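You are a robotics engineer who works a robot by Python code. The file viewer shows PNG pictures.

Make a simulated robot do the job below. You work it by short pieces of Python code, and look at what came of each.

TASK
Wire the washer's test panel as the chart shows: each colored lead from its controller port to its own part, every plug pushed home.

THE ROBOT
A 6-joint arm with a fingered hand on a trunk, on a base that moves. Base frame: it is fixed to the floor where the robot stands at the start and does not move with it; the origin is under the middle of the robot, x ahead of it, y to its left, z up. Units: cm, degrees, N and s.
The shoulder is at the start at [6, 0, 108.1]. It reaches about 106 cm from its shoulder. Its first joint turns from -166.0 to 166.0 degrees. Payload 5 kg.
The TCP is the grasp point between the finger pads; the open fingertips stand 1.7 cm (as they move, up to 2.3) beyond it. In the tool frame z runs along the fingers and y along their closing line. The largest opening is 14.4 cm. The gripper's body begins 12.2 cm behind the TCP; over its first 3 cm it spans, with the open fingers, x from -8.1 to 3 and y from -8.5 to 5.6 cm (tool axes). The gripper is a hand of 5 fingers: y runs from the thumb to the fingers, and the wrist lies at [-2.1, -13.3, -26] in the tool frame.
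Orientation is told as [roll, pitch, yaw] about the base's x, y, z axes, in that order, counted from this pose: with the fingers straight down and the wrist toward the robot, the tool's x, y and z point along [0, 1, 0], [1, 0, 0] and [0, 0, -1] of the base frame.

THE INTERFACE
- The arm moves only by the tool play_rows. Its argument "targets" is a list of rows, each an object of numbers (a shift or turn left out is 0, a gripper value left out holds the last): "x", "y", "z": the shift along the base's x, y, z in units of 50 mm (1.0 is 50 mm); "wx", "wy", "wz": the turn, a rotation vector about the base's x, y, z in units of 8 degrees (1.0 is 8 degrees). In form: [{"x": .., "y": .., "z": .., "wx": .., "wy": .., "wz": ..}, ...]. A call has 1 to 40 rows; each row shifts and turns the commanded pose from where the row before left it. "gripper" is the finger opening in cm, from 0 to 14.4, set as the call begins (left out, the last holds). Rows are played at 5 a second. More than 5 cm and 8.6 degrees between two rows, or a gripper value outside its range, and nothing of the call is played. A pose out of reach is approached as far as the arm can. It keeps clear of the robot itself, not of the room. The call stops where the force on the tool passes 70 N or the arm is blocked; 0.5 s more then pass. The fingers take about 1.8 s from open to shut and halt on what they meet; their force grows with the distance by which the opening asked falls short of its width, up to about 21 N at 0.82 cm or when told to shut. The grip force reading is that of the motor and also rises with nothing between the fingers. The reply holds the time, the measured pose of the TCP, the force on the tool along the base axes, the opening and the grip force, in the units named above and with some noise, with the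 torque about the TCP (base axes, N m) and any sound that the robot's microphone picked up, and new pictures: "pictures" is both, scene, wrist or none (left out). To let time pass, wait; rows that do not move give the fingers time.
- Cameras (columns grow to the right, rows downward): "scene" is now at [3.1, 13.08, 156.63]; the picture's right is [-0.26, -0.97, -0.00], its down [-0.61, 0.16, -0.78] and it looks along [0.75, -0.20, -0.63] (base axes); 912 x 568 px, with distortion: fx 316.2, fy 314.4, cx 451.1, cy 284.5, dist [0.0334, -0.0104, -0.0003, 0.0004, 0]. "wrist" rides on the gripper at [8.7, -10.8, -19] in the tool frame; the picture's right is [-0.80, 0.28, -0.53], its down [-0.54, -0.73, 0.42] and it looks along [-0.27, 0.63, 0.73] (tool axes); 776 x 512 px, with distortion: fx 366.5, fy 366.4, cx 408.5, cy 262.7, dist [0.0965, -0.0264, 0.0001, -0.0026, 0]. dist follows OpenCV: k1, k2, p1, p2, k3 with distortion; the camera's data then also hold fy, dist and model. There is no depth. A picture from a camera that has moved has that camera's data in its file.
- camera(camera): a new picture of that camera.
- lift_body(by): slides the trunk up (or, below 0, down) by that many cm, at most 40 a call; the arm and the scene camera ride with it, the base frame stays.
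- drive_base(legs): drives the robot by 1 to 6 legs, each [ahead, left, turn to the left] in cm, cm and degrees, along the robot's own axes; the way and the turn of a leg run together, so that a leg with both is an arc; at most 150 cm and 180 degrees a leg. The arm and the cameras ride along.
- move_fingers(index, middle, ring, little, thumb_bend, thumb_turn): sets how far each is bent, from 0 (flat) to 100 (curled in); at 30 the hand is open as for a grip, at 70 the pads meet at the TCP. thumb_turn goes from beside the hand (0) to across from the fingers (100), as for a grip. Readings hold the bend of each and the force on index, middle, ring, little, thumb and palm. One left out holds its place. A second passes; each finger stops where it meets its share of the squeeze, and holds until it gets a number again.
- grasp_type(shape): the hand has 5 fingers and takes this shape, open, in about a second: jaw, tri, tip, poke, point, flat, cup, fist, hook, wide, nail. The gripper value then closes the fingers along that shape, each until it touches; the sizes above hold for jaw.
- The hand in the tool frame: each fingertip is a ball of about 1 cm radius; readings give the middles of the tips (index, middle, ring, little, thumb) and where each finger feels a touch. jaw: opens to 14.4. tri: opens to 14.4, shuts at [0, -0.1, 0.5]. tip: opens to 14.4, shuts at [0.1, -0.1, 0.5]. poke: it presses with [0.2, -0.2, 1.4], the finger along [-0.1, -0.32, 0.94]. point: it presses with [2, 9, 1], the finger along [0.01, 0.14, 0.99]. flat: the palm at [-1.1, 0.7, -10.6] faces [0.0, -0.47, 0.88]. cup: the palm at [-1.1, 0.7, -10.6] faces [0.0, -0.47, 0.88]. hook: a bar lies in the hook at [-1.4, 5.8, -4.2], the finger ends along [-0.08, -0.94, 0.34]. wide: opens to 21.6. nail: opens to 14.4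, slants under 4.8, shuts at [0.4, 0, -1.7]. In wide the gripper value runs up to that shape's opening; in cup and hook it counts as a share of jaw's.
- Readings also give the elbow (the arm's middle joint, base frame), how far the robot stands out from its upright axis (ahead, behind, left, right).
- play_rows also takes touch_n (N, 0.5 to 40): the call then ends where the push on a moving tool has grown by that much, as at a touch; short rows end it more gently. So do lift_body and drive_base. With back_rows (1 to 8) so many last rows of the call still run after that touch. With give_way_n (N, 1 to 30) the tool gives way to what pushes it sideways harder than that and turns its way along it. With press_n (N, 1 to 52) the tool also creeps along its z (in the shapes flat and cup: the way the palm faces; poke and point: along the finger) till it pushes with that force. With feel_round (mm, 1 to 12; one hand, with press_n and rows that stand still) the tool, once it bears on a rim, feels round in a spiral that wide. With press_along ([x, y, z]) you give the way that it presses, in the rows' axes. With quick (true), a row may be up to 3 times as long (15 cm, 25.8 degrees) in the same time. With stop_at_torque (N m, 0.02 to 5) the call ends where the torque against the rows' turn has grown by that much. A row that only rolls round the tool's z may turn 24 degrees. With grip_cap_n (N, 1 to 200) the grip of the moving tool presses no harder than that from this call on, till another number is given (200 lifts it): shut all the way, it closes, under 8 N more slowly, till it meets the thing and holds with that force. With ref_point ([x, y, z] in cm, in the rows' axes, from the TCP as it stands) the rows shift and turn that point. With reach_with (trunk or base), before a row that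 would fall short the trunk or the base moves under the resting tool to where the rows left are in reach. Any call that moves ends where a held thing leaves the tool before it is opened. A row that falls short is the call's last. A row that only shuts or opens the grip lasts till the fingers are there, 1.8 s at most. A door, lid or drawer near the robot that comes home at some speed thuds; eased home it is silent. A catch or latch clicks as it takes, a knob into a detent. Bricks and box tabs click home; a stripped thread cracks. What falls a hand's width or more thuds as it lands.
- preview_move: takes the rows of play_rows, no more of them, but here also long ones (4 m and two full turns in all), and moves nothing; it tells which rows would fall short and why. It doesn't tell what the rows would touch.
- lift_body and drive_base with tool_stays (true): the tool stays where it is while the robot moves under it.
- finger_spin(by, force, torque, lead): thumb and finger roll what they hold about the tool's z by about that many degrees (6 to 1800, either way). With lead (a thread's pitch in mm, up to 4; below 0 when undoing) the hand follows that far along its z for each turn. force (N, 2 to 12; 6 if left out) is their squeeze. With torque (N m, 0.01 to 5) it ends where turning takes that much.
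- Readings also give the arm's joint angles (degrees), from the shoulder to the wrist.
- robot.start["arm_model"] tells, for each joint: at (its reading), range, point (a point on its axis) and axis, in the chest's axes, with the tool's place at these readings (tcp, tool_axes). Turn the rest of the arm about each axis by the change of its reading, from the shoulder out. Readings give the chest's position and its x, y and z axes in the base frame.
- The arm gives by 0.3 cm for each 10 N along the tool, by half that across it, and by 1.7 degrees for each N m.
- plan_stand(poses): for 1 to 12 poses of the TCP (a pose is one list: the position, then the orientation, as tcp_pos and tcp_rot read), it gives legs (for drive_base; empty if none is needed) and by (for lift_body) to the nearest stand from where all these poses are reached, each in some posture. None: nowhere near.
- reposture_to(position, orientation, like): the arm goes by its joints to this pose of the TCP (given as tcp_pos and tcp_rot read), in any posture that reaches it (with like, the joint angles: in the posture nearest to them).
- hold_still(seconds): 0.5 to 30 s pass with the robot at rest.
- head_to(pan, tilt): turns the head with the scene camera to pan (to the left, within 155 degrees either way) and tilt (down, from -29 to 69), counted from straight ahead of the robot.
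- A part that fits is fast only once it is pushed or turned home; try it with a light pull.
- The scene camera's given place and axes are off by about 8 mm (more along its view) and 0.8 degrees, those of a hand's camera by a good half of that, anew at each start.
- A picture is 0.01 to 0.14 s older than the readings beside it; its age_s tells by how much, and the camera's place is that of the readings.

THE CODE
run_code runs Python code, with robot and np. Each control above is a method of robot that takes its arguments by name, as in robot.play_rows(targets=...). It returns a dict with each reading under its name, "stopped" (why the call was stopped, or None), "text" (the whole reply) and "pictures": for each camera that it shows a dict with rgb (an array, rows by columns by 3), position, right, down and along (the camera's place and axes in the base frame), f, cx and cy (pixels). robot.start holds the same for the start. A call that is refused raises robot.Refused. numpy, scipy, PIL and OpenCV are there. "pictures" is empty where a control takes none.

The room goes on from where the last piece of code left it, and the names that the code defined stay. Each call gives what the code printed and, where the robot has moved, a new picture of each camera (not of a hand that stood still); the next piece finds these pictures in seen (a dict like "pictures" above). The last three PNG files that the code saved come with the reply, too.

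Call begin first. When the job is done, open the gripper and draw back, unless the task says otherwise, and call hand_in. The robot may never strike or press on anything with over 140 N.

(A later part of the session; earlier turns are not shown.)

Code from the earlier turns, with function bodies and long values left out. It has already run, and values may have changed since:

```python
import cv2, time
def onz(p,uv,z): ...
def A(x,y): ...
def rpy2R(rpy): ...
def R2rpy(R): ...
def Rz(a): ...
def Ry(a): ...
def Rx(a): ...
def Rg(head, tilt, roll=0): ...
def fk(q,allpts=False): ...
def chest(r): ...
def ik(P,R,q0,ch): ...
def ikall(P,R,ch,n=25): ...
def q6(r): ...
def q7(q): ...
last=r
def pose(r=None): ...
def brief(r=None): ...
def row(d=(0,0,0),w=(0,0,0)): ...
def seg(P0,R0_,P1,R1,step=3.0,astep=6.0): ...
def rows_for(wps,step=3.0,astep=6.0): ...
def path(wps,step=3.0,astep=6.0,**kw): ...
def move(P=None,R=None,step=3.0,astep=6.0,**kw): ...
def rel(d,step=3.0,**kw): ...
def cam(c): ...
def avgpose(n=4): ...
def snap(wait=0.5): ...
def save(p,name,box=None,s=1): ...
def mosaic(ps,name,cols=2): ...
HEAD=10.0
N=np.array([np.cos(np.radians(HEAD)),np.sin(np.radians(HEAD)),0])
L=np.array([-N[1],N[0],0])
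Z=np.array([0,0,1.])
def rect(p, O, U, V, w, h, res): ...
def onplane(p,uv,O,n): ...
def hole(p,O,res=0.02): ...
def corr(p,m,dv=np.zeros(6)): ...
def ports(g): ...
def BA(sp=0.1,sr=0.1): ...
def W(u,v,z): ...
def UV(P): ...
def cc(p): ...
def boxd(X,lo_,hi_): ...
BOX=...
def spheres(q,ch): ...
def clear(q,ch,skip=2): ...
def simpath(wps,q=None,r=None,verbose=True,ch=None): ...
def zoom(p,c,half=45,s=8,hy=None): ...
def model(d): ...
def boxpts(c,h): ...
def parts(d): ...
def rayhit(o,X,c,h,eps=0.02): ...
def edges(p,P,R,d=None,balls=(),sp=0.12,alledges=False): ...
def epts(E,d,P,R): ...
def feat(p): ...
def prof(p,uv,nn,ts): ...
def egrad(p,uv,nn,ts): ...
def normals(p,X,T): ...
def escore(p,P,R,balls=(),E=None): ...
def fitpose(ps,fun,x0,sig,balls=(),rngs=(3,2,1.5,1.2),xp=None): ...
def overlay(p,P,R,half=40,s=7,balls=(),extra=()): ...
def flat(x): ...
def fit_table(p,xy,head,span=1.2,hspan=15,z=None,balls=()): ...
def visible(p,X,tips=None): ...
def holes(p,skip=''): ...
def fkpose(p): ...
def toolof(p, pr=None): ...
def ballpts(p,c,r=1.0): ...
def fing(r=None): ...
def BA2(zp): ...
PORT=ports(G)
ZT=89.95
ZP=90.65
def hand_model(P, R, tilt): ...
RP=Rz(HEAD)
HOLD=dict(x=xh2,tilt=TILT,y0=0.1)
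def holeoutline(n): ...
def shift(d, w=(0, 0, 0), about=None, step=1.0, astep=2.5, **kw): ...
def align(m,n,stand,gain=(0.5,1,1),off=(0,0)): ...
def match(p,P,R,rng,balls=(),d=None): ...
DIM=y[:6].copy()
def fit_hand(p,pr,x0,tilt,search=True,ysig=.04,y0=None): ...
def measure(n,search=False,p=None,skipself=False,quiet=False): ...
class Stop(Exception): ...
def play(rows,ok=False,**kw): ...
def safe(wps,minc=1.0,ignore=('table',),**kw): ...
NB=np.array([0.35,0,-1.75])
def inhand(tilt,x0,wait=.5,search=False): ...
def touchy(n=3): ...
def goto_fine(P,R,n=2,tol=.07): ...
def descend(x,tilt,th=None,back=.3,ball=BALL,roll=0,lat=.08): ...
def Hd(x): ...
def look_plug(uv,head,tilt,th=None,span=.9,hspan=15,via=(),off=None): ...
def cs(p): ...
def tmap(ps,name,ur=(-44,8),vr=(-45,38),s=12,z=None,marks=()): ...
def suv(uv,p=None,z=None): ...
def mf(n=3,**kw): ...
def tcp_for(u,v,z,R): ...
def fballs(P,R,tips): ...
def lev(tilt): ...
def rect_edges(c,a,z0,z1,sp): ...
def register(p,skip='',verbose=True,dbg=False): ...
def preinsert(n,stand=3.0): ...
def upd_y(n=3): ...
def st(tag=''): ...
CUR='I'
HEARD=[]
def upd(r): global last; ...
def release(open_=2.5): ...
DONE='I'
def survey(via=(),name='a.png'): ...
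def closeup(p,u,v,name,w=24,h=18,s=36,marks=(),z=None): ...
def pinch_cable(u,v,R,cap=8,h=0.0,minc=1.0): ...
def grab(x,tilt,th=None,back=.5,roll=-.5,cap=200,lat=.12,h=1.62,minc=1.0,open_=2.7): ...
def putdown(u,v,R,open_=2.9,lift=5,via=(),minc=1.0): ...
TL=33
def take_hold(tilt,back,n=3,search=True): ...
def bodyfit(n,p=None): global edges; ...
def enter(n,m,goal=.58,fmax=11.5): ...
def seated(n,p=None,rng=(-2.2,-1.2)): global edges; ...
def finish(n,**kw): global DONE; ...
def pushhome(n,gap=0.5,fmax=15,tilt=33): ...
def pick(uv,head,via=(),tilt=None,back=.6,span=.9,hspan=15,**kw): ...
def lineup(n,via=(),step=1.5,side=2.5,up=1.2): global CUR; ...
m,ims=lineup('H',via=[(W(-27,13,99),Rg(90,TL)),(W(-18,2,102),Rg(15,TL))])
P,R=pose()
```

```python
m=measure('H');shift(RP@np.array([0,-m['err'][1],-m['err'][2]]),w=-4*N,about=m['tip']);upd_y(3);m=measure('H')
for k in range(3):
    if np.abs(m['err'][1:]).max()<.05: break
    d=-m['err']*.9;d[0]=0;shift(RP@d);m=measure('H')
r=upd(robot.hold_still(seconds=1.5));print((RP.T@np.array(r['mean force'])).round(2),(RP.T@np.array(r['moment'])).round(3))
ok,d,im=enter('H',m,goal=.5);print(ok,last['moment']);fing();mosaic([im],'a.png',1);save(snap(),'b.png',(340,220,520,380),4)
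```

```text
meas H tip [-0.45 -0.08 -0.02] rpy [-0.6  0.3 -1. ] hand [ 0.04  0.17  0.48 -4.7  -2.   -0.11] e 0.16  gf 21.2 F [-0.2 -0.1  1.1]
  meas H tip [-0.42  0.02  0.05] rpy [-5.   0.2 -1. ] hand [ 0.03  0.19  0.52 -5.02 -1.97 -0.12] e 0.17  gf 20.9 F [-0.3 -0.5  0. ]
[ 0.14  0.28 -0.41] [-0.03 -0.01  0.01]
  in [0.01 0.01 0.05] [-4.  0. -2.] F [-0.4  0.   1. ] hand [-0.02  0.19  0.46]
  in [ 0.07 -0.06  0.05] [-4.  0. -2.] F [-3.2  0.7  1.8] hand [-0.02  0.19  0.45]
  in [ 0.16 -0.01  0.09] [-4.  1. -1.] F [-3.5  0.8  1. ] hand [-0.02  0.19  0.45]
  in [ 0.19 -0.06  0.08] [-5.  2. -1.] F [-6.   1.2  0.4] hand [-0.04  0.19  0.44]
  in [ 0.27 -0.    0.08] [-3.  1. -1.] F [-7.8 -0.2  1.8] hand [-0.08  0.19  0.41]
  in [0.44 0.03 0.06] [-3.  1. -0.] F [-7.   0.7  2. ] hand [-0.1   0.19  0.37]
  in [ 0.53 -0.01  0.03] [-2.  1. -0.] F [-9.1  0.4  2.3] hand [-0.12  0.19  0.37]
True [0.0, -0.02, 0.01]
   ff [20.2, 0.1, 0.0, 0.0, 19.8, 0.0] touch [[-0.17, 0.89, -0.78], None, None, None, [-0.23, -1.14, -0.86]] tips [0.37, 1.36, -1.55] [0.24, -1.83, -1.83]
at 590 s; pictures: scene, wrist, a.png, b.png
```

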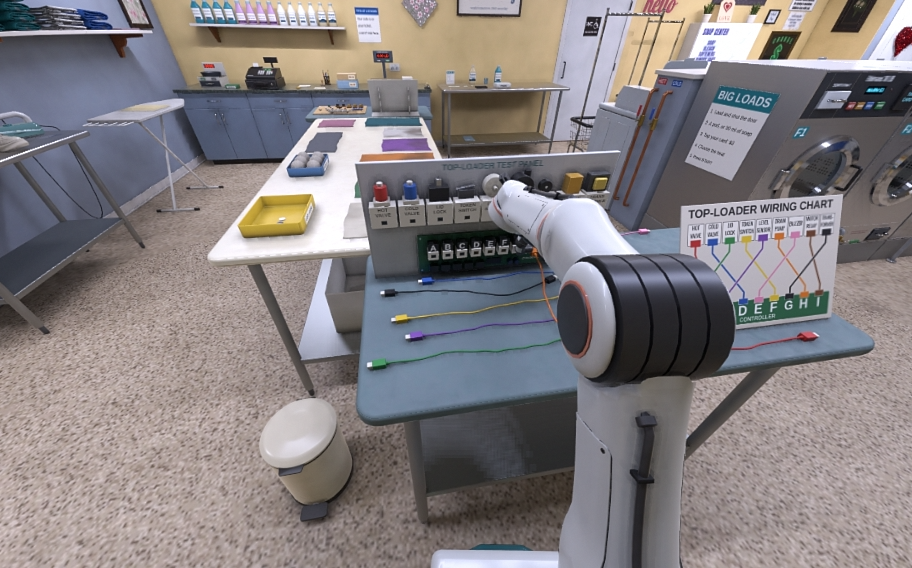

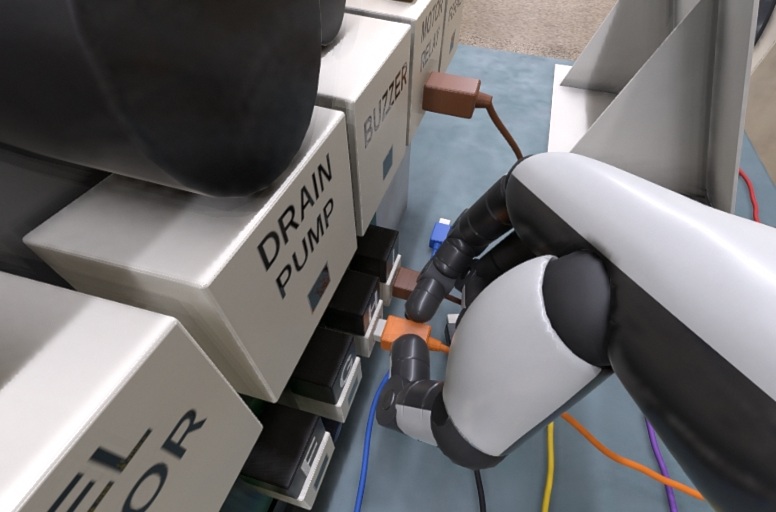

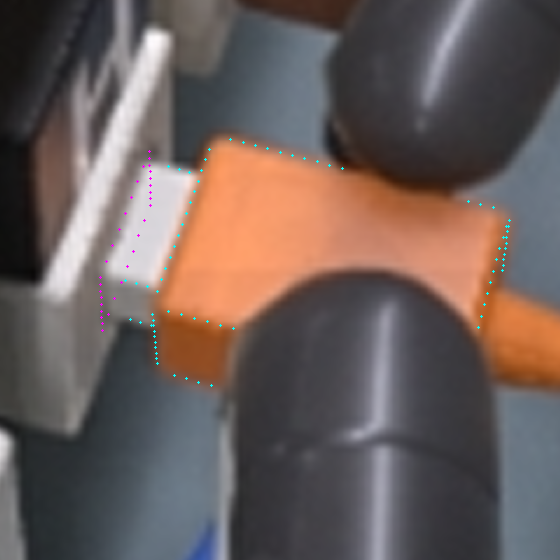

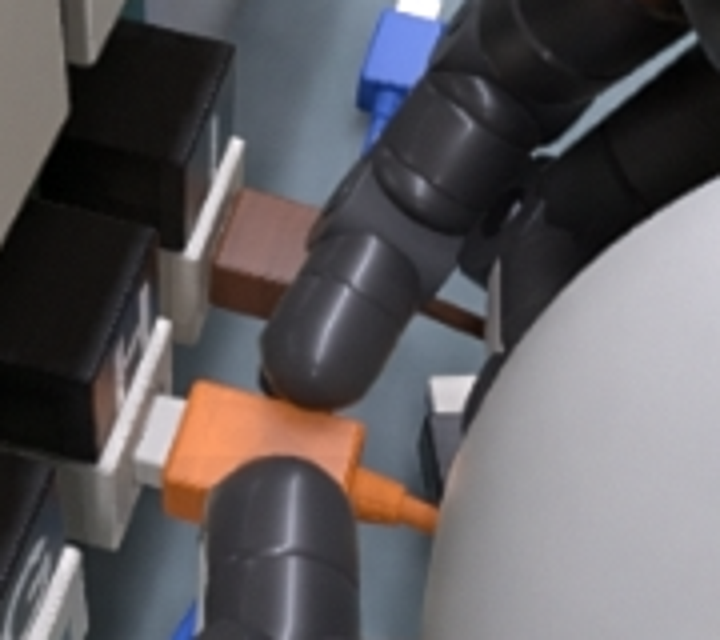

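```python
def release(open_=1.8):
    for i in range(3):
        F=RP.T@mf()
        if abs(F[0])<2: break
        play([row(RP@np.clip(F*np.array([.03,.02,.02]),-.3,.3))])
    play([row()]*4,gripper=open_,ok=True);F=mf(ok=True);print(' released F',(RP.T@F).round(1),last['finger forces'],last['width'])
    play([row(-.15*N+.4*Z)]*2+[row(-.6*N+.4*Z)]*4,touch_n=6,ok=True)
def pushhome(n,gap=0.5,fmax=15,tilt=33,roll=-5,hz=.55,op=1.6):
    R=Rg(HEAD,tilt,roll);c=PORT[n]-(gap+DIM[0]+1.45)*N+hz*Z;tgt=c-R@NB-.12*L
    safe([(tgt+2.2*Z,R)],step=1.2,astep=4,gripper=op);goto_fine(tgt+2.2*Z,R,1)
    r=rel([0,0,-2.2],step=.4,touch_n=4)
    if r['stopped'] and np.linalg.norm(mf())>2.5: brief();fing();raise Stop('touch on the way down')
    play([row()]*3,gripper=.55);goto_fine(tgt,R,2)
    u0=UV(pose()[0])[0];h0=len(HEARD);s='  start F %s'%(RP.T@mf()).round(1)
    r=rel(N*1.0,step=.1,touch_n=3,ok=True);F=RP.T@mf();s+=' touch %.2f;'%(UV(pose()[0])[0]-u0)
    for i in range(22):
        if (F[0]<-fmax) or UV(pose()[0])[0]-u0>gap+1.1: break
        play([row(RP@np.array([.06,np.clip(F[1]*.005,-.02,.02),np.clip(F[2]*.005,-.02,.02)]))]*2,ok=True);F=RP.T@mf(ok=True);s+=' %.2f:%.0f'%(UV(pose()[0])[0]-u0,F[0])
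    F=RP.T@mf(5,ok=True);print(s,'end F',F.round(1),'M',(RP.T@np.array(last['moment'])).round(2),last['finger forces'][0],last['finger forces'][4]);p=snap()
    play([row(-.25*N)]*3,ok=True);play([row()]*2,gripper=op,ok=True);play([row(-.15*N+.6*Z)]*4,touch_n=5,ok=True)
    return p
def finish(n,open_=1.8,**kw):
    global DONE
    release(open_);gap,im0=seated(n)
    if n not in DONE: DONE+=n
    pp=pushhome(n,gap=float(np.clip(gap,.1,.8)),**kw);p=snap();gap,im=seated(n,p);return [im0,zoom(pp,(390,325),36,6),im]
mosaic(finish('H'),'a.png',3)
```

```text
released F [0.3 0.8 1.3] [1.8, 0.0, 0.1, 0.0, 0.0, 0.0] 1.72
 port H gap 0.55 [ 0.05 -0.01 -1.51 -1.54 -0.28] e 0.18
  >> 617.8 ['heard: snap']
  start F [ 0.   0.1 -0.2] touch 0.25; 0.26:-3 0.29:-5 0.32:-8 0.38:-10 0.65:-10 0.65:-9 0.75:-10 0.82:-9 0.81:-15 end F [-15.2   1.4   0.2] M [-0.02 -0.2  -0.04] 12.1 3.1
 port H gap 0.01 [-0.04  0.01 -0.8  -1.33  1.56] e 0.20
at 629 s; pictures: scene, wrist, a.png
```

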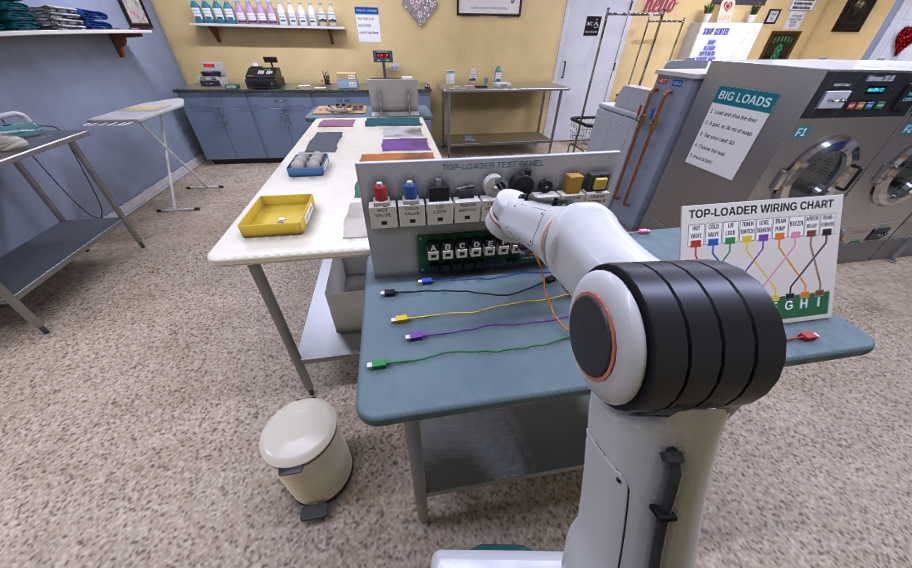

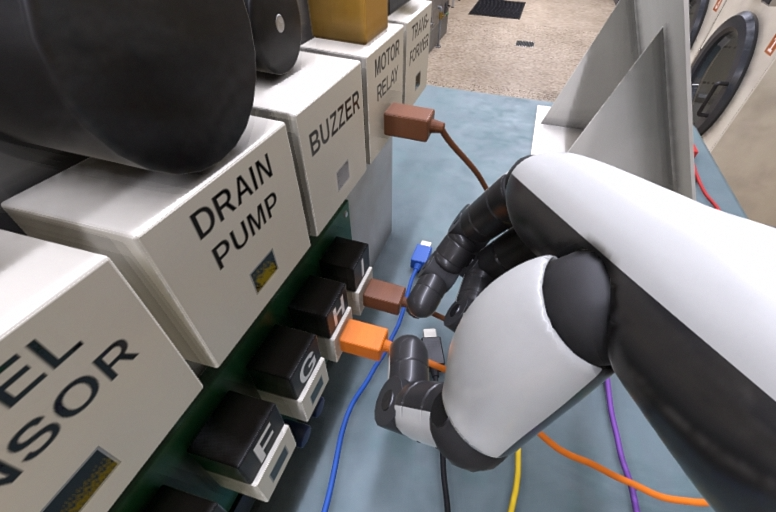

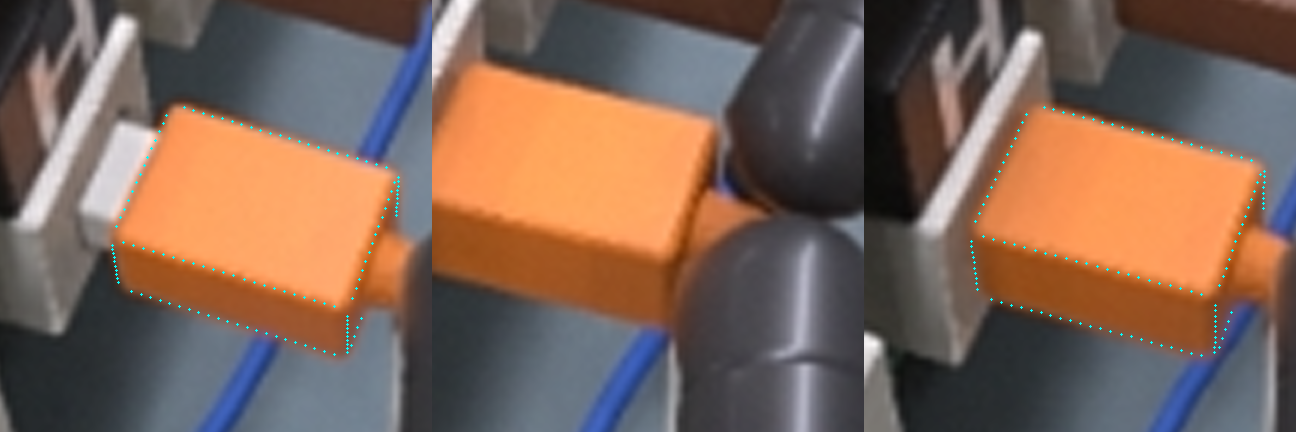

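```python
def backout(dv=5,up=4):
    P,R=pose();safe([(P-3*N+dv*.6*L+up*Z,None),(P-11*N+dv*L+(up+4)*Z,None)],step=1.5,gripper=2.7)
def survey(via=(),name='a.png',at=(-28,-6,116)):
    P=UV(pose()[0]);w=list(via)
    safe(w+[(W(min(P[0],-22),P[1],max(P[2],114)),None),(W(*at),Rg(85,8))],step=3,astep=6);p=snap();s=cam('scene');tmap([p,s],name);return p,s
backout();p,s=survey()
```

```text
at 637 s; pictures: scene, wrist, a.png
```

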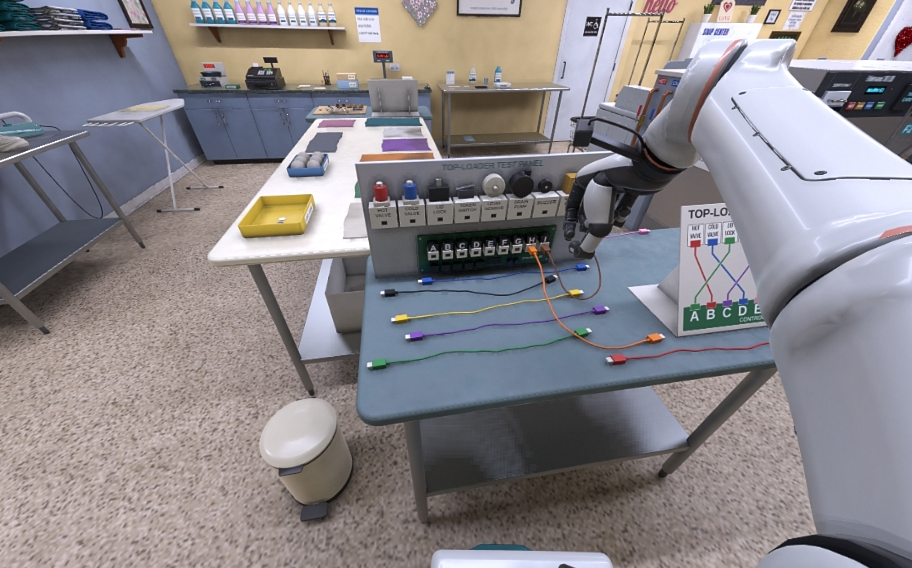

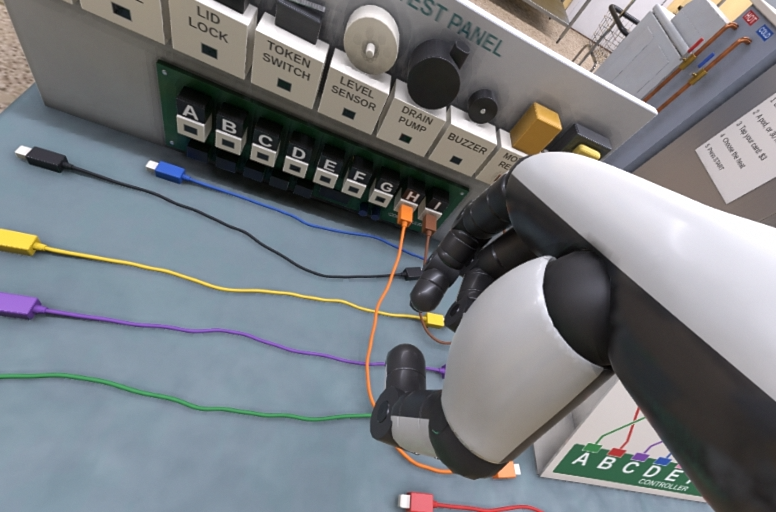

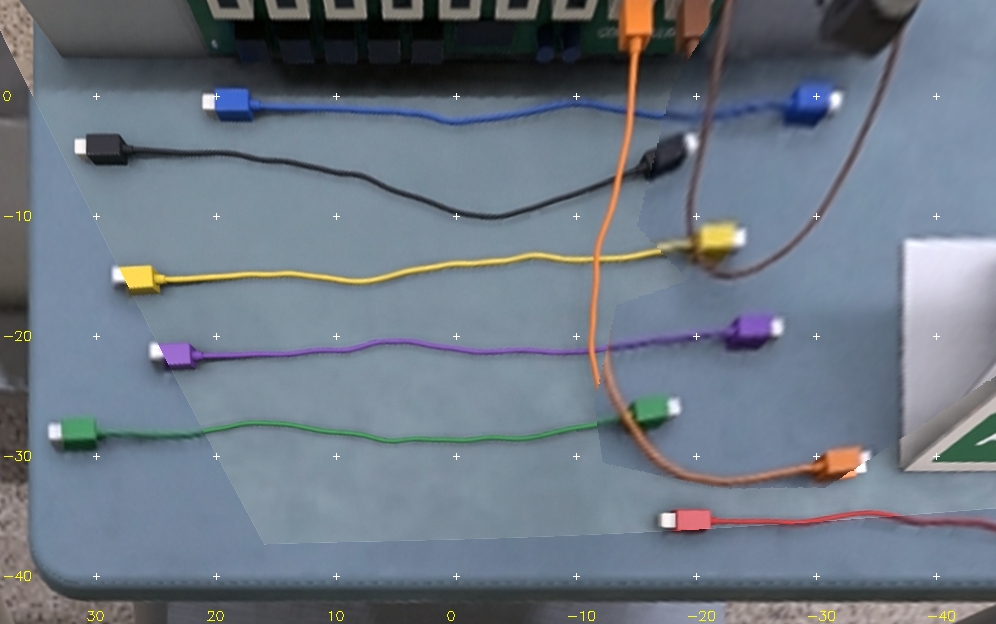

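```python
BOX['plate']=([3.2,-34,ZT],[8,34,124]);BOX['low']=([0,-18,96.5],[3.5,18,103]);BOX['board']=([2.3,-21,91],[4,21,104])
x,p,pr=look_plug((-4.4,29.3),100,8,via=[(W(-16,24,106),Rg(100,8))]);mosaic([overlay(pr,*flat(x))],'a.png',1)
R=Rg(100,8,-.5);simpath([(tcp_for(-4.4,29,ZT+1.6,R),R)]);
```

```text
plug [-4.61 28.8  90.65] head 99.7 e 0.26
  sim [-4.38 28.9  89.77] [-25.  23.  89. -15.  34.  13.] err 0.00 jump 6 {'table': (0.7, 'h2'), 'plate': (0.8, 'h6'), 'low': (1.9, 'h11'), 'board': (2.1, 'h11'), 'parts': (3.1, 'h10')}
at 642 s; pictures: scene, wrist, a.png
```

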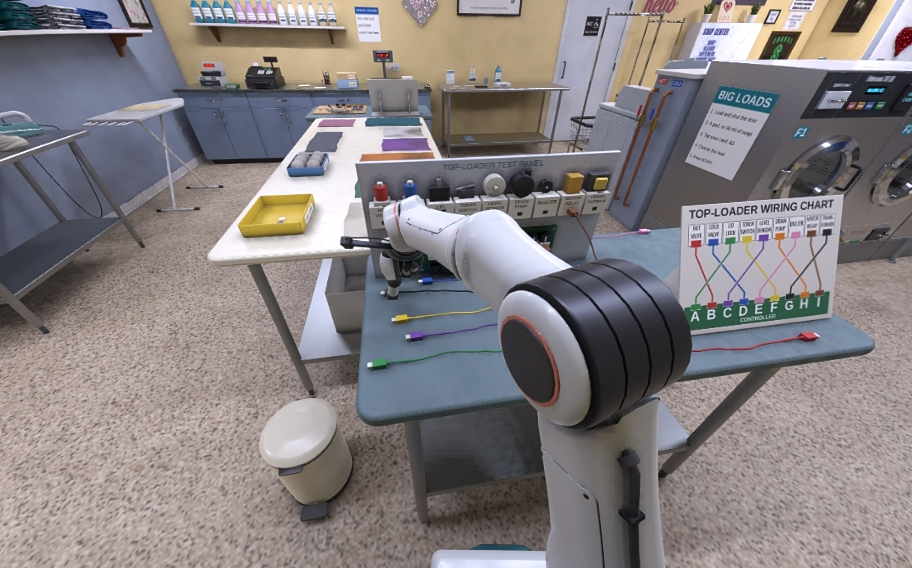

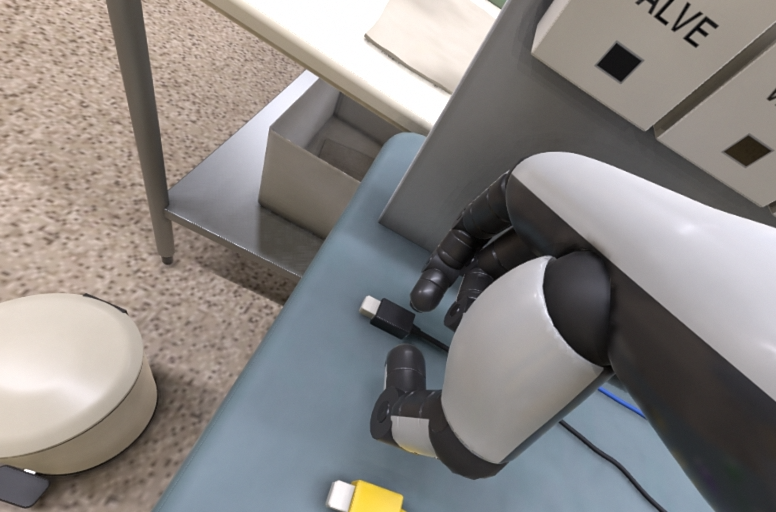

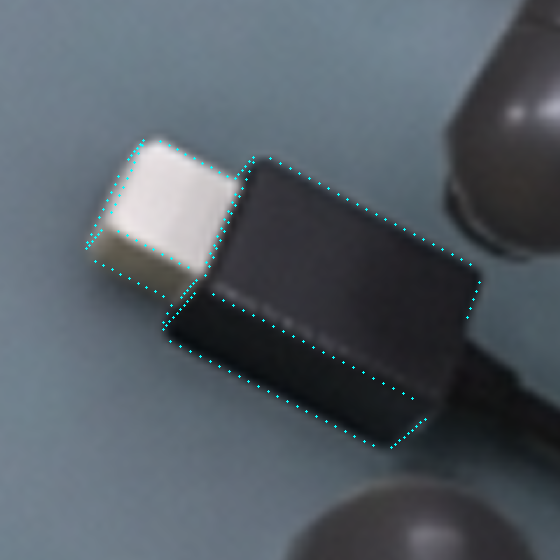

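```python
def grab(x,tilt,th=None,back=.5,roll=-.5,cap=200,lat=.12,h=1.62,minc=1.0,open_=2.7):
    th=x[2] if th is None else th
    R=Rg(th,tilt,roll);Pp,Rp=flat(x);tgt=Pp-back*Rp[:,0]-R@NB-lat*Rz(th)[:,1];tgt[2]+=ZT+h-ZP
    r=safe([(tgt+1.6*Z,R)],step=1.0,astep=4,minc=minc,gripper=open_,touch_n=5)
    if r['stopped'] and np.linalg.norm(mf())>2: brief();fing();raise Stop('touch above the plug')
    goto_fine(tgt+1.6*Z,R,2)
    r=rel([0,0,-1.6],step=.2,touch_n=3);F=mf()
    if r['stopped'] and np.linalg.norm(F)<1:
        goto_fine(tgt,R,1);F=mf()
    p=snap();P,Rr=toolof(p,register(p,skip=DONE,verbose=False)[0]);d=Rz(th).T@(P-tgt)
    print(' down err',d,'F',F.round(1),last.get('touch'))
    if d[2]>.35: raise Stop('fingers too high')
    play([row()]*9,gripper=0,grip_cap_n=cap);T=touchy(1);print(' grip',last['grasp_force'],last['width'],T if T is None else T.tolist(),'F',last['mean force'])
    if T is None or last['width']<.6: raise Stop('no hold')
grab(x,8,back=.2,minc=.5,open_=2.5)
R=Rg(100,8,-.5);R2=Rg(125,8,-.5)
safe([(tcp_for(-5.5,28.6,94,R),R),(tcp_for(-12,28,97,R),R),(tcp_for(-33,37,98,R2),R2)],step=1.2,astep=4,minc=.5);brief();tmap([cam('scene')],'a.png')
```

```text
down err [ 0.02 -0.03 -0.27] F [0.3 0.1 0.4] None
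 grip 21.2 1.36 [[0.2, 0.78, -1.28], [0.26, -0.94, -1.4]] F [-0.07, 0.16, -0.14]
t 659.7 P [52.48, 39.63, 96.32] rot [8.3, -0.3, 34.9] F [-0.2, 0.2, 0.0] w 1.32 gf 21.0 q [-40.5, -13.9, 0.0, 123.0, -3.8, 38.3, -5.6] stop None {}
at 660 s; pictures: scene, wrist, a.png
```

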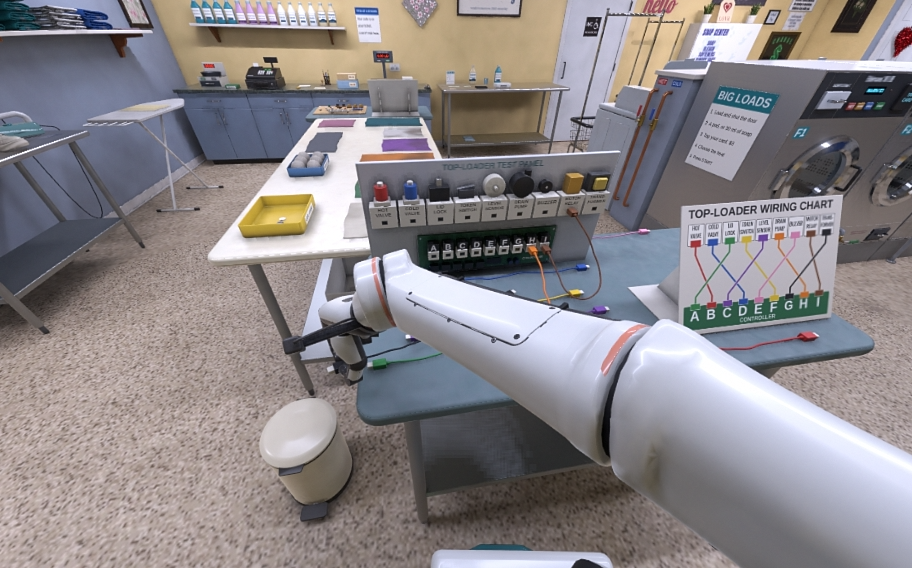

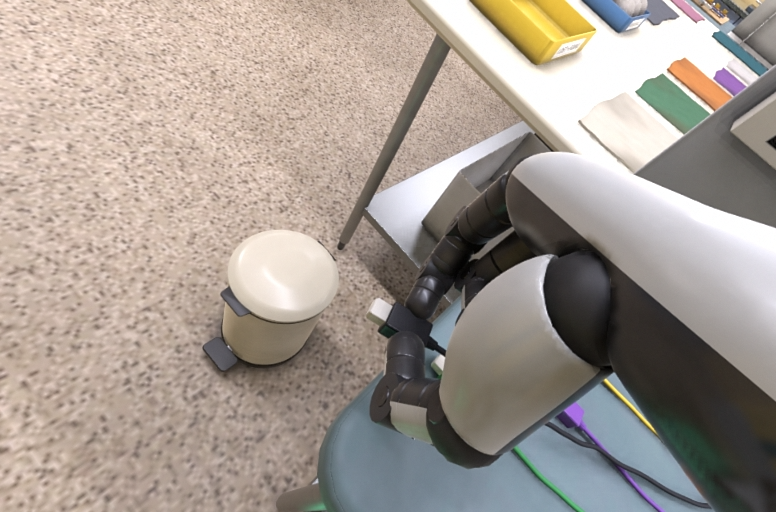

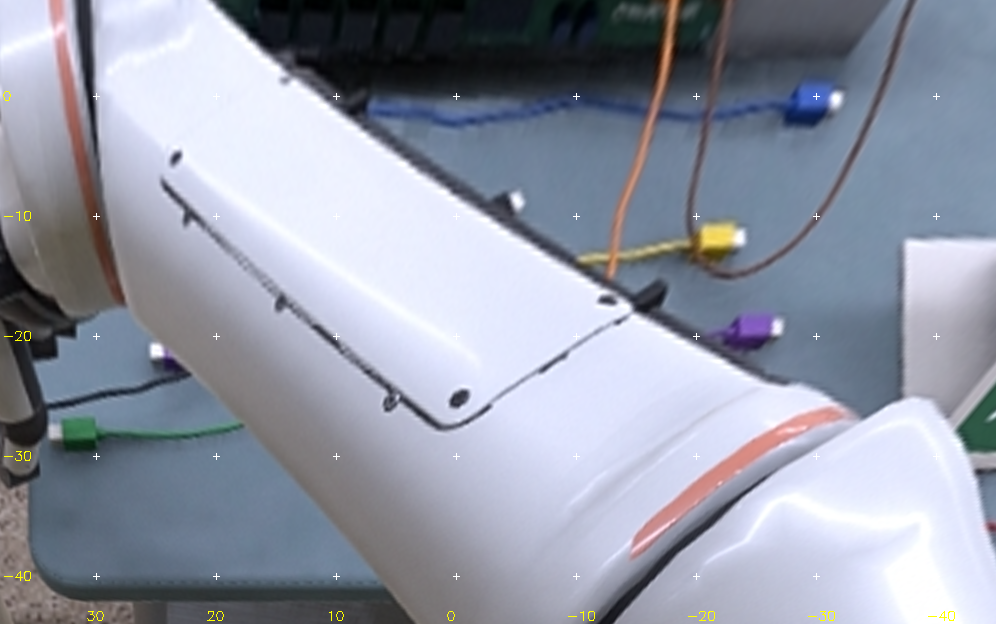

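```python
R2=Rg(112,8,-.5);putdown(-34,25,R2,via=[(tcp_for(-35,30,96,R2),R2)])
p,s=survey(at=(-30,-2,116))
```

```text
put F [-0.1 -0.5 -0.2] ball h 1.40
at 677 s; pictures: scene, wrist, a.png
```

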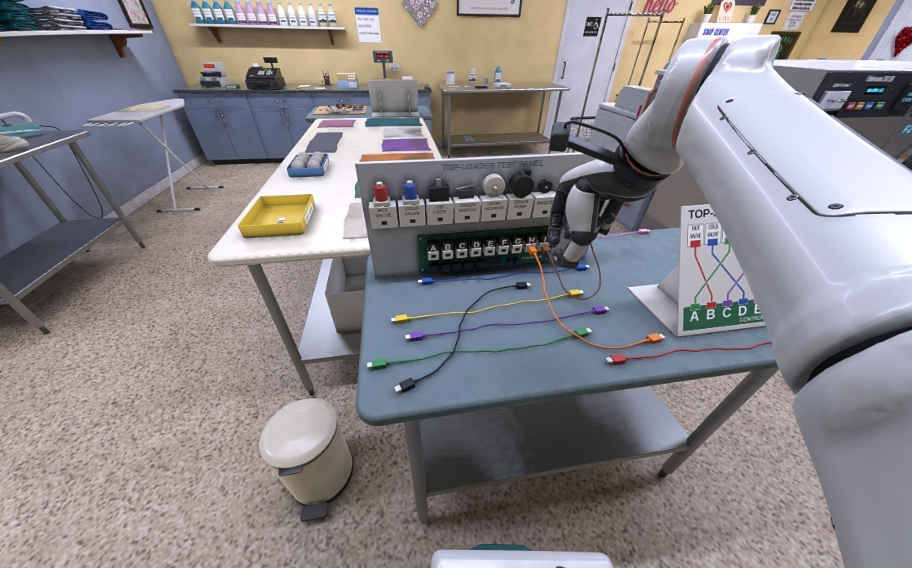

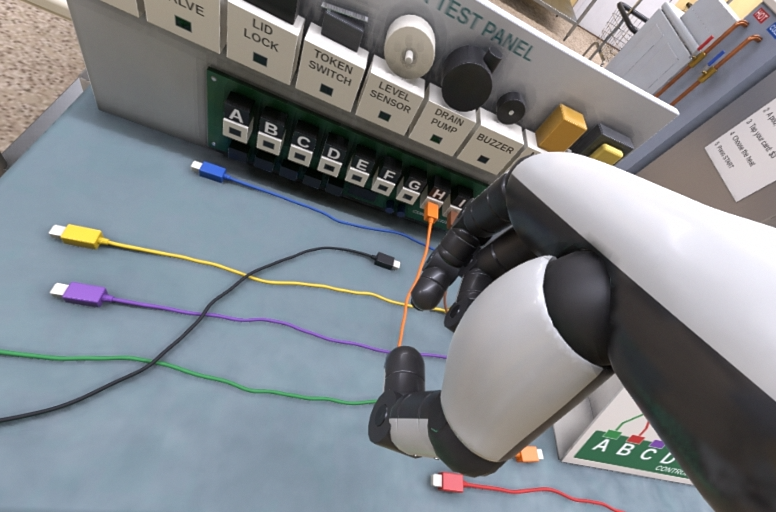

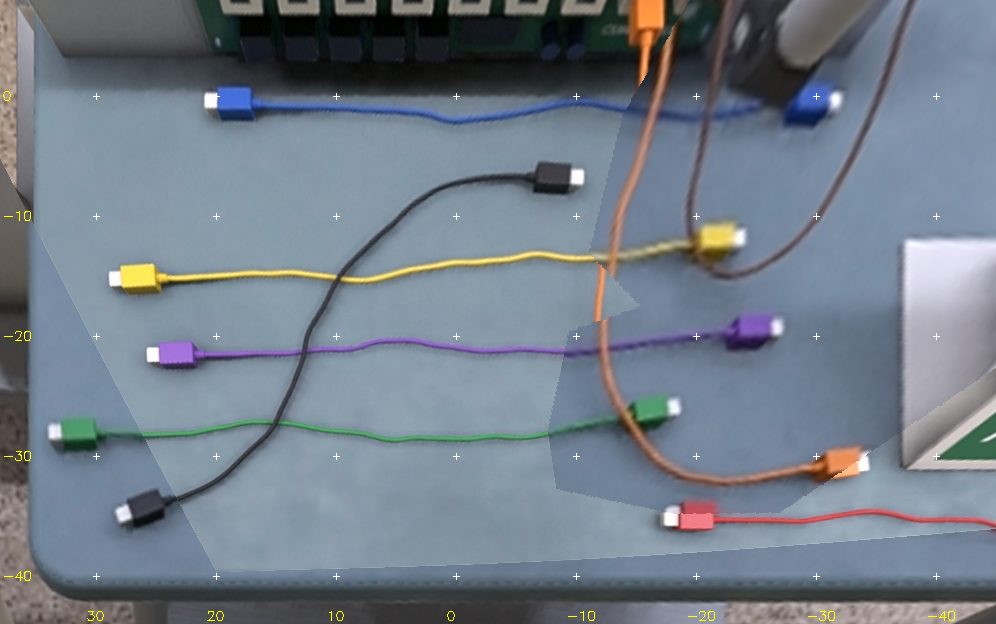

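```python
for t in (-15,-25,-35):
    R=Rg(100,t,-.5);print(t);simpath([(W(-16,-2,106),R),(tcp_for(-9,-5,97,R),R),(tcp_for(-7.0,-7.8,ZT+1.6,R),R)])
```

```text
-15
  sim [-16.  -2. 106.] [ -3.  -2.  98. -25.  53. -21.] err 0.00 jump 5 {}
  sim [-8.99 -5.79 95.4 ] [  0.  12.  96. -20.  38. -18.] err 0.00 jump 5 {'parts': (4.3, 'h11'), 'low': (2.2, 'h6'), 'board': (4.5, 'h6')}
  sim [-6.99 -8.59 89.95] [  3.  18.  96. -16.  31. -19.] err 0.00 jump 5 {'low': (0.8, 'h7'), 'parts': (3.4, 'h11'), 'table': (0.6, 'h2'), 'board': (2.5, 'h6'), 'plate': (3.4, 'h6')}
-25
  sim [-16.  -2. 106.] [ -9.  -2. 100. -41.  53. -11.] err 0.00 jump 5 {}
  sim [-8.99 -6.06 95.56] [ -4.  12.  98. -41.  38.  -3.] err 0.00 jump 5 {'parts': (4.3, 'h11'), 'low': (2.2, 'h6'), 'board': (4.5, 'h6')}
  sim [-6.99 -8.86 90.11] [ -2.  18.  98. -41.  30.   1.] err 0.00 jump 5 {'low': (0.7, 'h7'), 'parts': (3.4, 'h11'), 'table': (0.6, 'h2'), 'board': (2.5, 'h6'), 'plate': (3.4, 'h6')}
-35
  sim [-16.  -2. 106.] [-14.  -2. 102. -58.  55.  -2.] err 0.00 jump 6 {}
  sim [-8.99 -6.29 95.77] [ -9.  12. 100. -61.  41.  10.] err 0.00 jump 6 {'parts': (4.3, 'h11'), 'low': (2.2, 'h6'), 'board': (4.5, 'h6')}
  sim [-6.99 -9.09 90.32] [ -6.  18. 100. -65.  34.  18.] err 0.00 jump 6 {'low': (0.7, 'h7'), 'parts': (3.4, 'h11'), 'table': (0.6, 'h2'), 'board': (2.5, 'h6'), 'plate': (3.4, 'h6')}
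at 677 s; pictures: none, as the robot has not moved
```

```python
def setboxes():
    for n in DONE:
        a=UV(PORT[n]);BOX['plug'+n]=([-3.7,a[1]-.9,a[2]-.65],[0,a[1]+.9,a[2]+.65])
setboxes()
x,p,pr=look_plug((-7.0,-8.1),-80,-30,th=100,via=[(W(-18,2,106),Rg(100,-30))]);mosaic([overlay(pr,*flat(x))],'a.png',1)
grab(x,-30,th=x[2]+180,back=.3,minc=.3,open_=2.5,h=1.7)
R=Rg(x[2]+180,-30,-.5);R2=Rg(158,-30,-.5)
safe([(tcp_for(-8.5,-7,93,R),R),(tcp_for(-13,-4,94.5,R),R)],step=.8,minc=.2)
putdown(-17.4,-2.3,R2,via=[(tcp_for(-17,-2,94.5,R2),R2)]);p=snap();closeup(p,-20,0,'b.png',w=30,h=22,s=25)
```

```text
plug [-7.05 -7.96 90.65] head -83.1 e 0.16
  sim [-6.97 -8.84 91.91] [ -5.  18.  97. -55.  37.  10.] err 0.00 jump 5 {'low': (0.2, 'h6'), 'plugH': (-0.5, 'h9'), 'table': (2.3, 'h2'), 'parts': (2.6, 'h11'), 'board': (2.4, 'h6'), 'plate': (3.3, 'h6'), 'plugI': (3.2, 'h9')}
Traceback (most recent call last):
  File "code85", line 7, in <module>
    grab(x,-30,th=x[2]+180,back=.3,minc=.3,open_=2.5,h=1.7)
    ~~~~^^^^^^^^^^^^^^^^^^^^^^^^^^^^^^^^^^^^^^^^^^^^^^^^^^^
  File "code82", line 5, in grab
    r=safe([(tgt+1.6*Z,R)],step=1.0,astep=4,minc=minc,gripper=open_,touch_n=5)
  File "code34", line 14, in safe
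    simpath(wps);raise Stop('unsafe err %.2f jump %d %s'%(e,j,bad))
                 ^^^^^^^^^^^^^^^^^^^^^^^^^^^^^^^^^^^^^^^^^^^^^^^^^^
Stop: unsafe err 0.00 jump 4 {'low': (0.2, 'h6'), 'plugH': (-0.5, 'h9')}
at 680 s; pictures: scene, wrist, a.png
```

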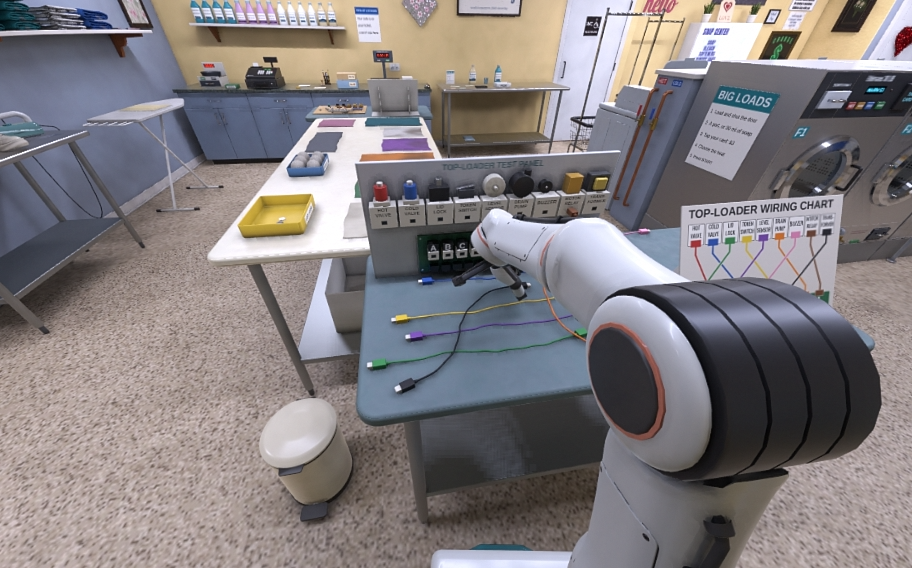

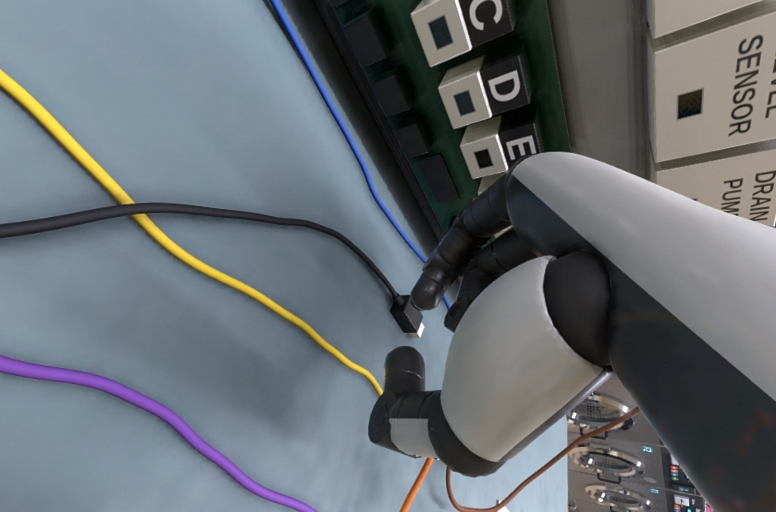

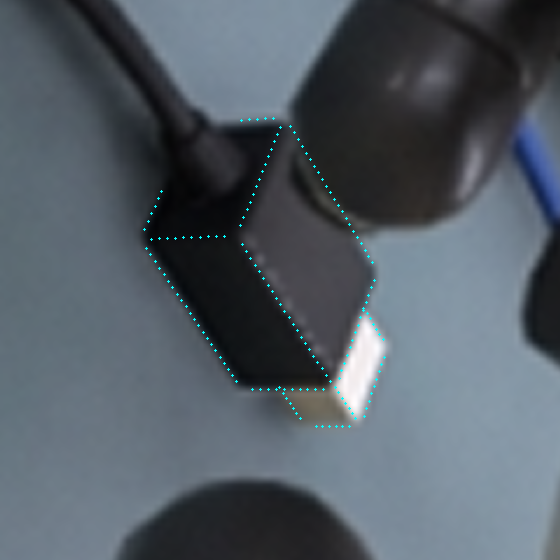

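```python
R=Rg(103,-15,-.5)
safe([(tcp_for(-10.5,-3.5,96.5,R),R)],gripper=1.6);p=snap();closeup(p,-9,0,'a.png',w=20,h=14)
simpath([(tcp_for(-7.3,-1.5,ZT+2.8,R),R),(tcp_for(-7.3,-1.5,ZT+1.2,R),R)]);
```

```text
sim [-7.24 -2.29 91.15] [ -3.  16.  98. -20.  32. -15.] err 0.00 jump 7 {'low': (0.8, 'h6'), 'table': (1.8, 'h2'), 'board': (2.9, 'h6'), 'parts': (3.2, 'h11'), 'plate': (3.8, 'h6'), 'plugH': (4.2, 'h9')}
  sim [-7.24 -2.29 89.55] [ -3.  16.  99. -20.  30. -13.] err 0.00 jump 7 {'table': (0.2, 'h2'), 'low': (1.2, 'h7'), 'board': (2.9, 'h6'), 'plate': (3.8, 'h6'), 'parts': (4.1, 'h11'), 'plugH': (4.4, 'h9')}
at 683 s; pictures: scene, wrist, a.png
```

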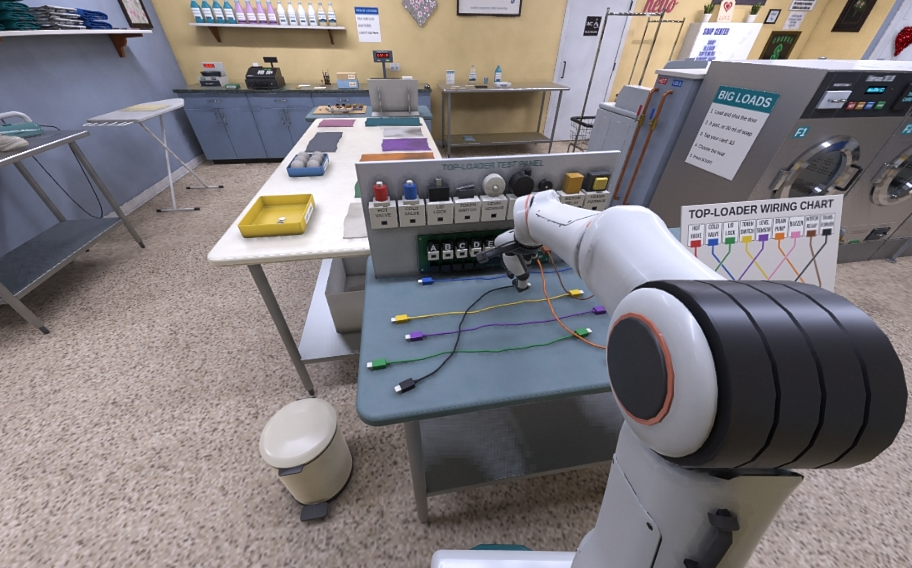

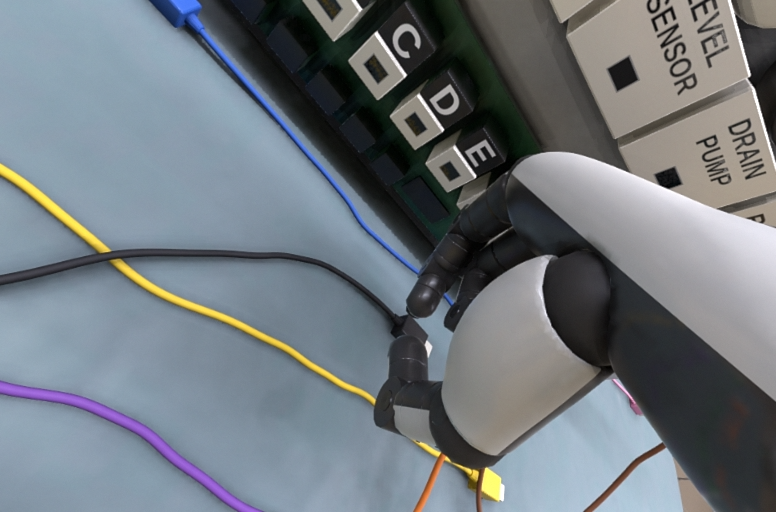

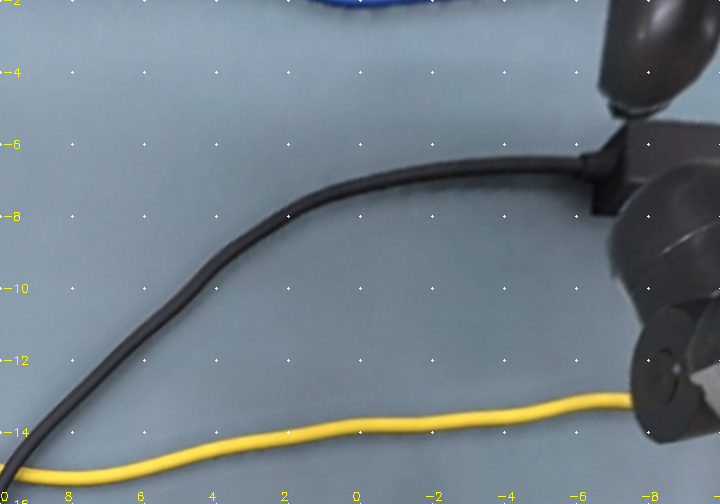

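```python
R=Rg(107,-15,-.5)
pinch_cable(-7.15,-1.0,R,minc=.4)
R2=Rg(165,-15,-.5)
safe([(tcp_for(-8.5,-.5,93,R),R),(tcp_for(-12,2,95.5,R),Rg(120,-15,-.5)),(tcp_for(-23.3,1.5,95.5,R2),R2)],step=.8,astep=3,minc=.3,ok=True);brief();p=snap();s=cam('scene');save(s,'b.png',(370,230,620,400),4)
```

```text
F [ 0.4 -0.6  2.1] ball h 1.26 [[0.85, 1.28, -0.53], None, None, None, None]
t 695.7 P [84.71, 5.91, 89.78] rot [-15.1, -0.5, 17.4] F [0.65, 0.51, 3.07] w 0.04 gf 7.8 q [-2.7, 16.2, 0.0, 98.5, -13.9, 29.5, -22.3] stop None {}
   ff [3.6, 0.1, 0.1, 0.0, 0.0, 0.0] touch [[0.97, 0.19, -0.47], None, None, None, None] tips [0.48, 0.8, -1.51] [0.31, -0.85, -1.71]
t 701.2 P [69.02, 5.98, 93.78] rot [-14.9, -0.5, 74.5] F [-0.4, -0.2, -0.2] w 0.04 gf 3.3 q [12.8, 1.1, 0.0, 111.2, 24.6, 69.9, -132.0] stop None {}
at 703 s; pictures: scene, wrist, b.png
```

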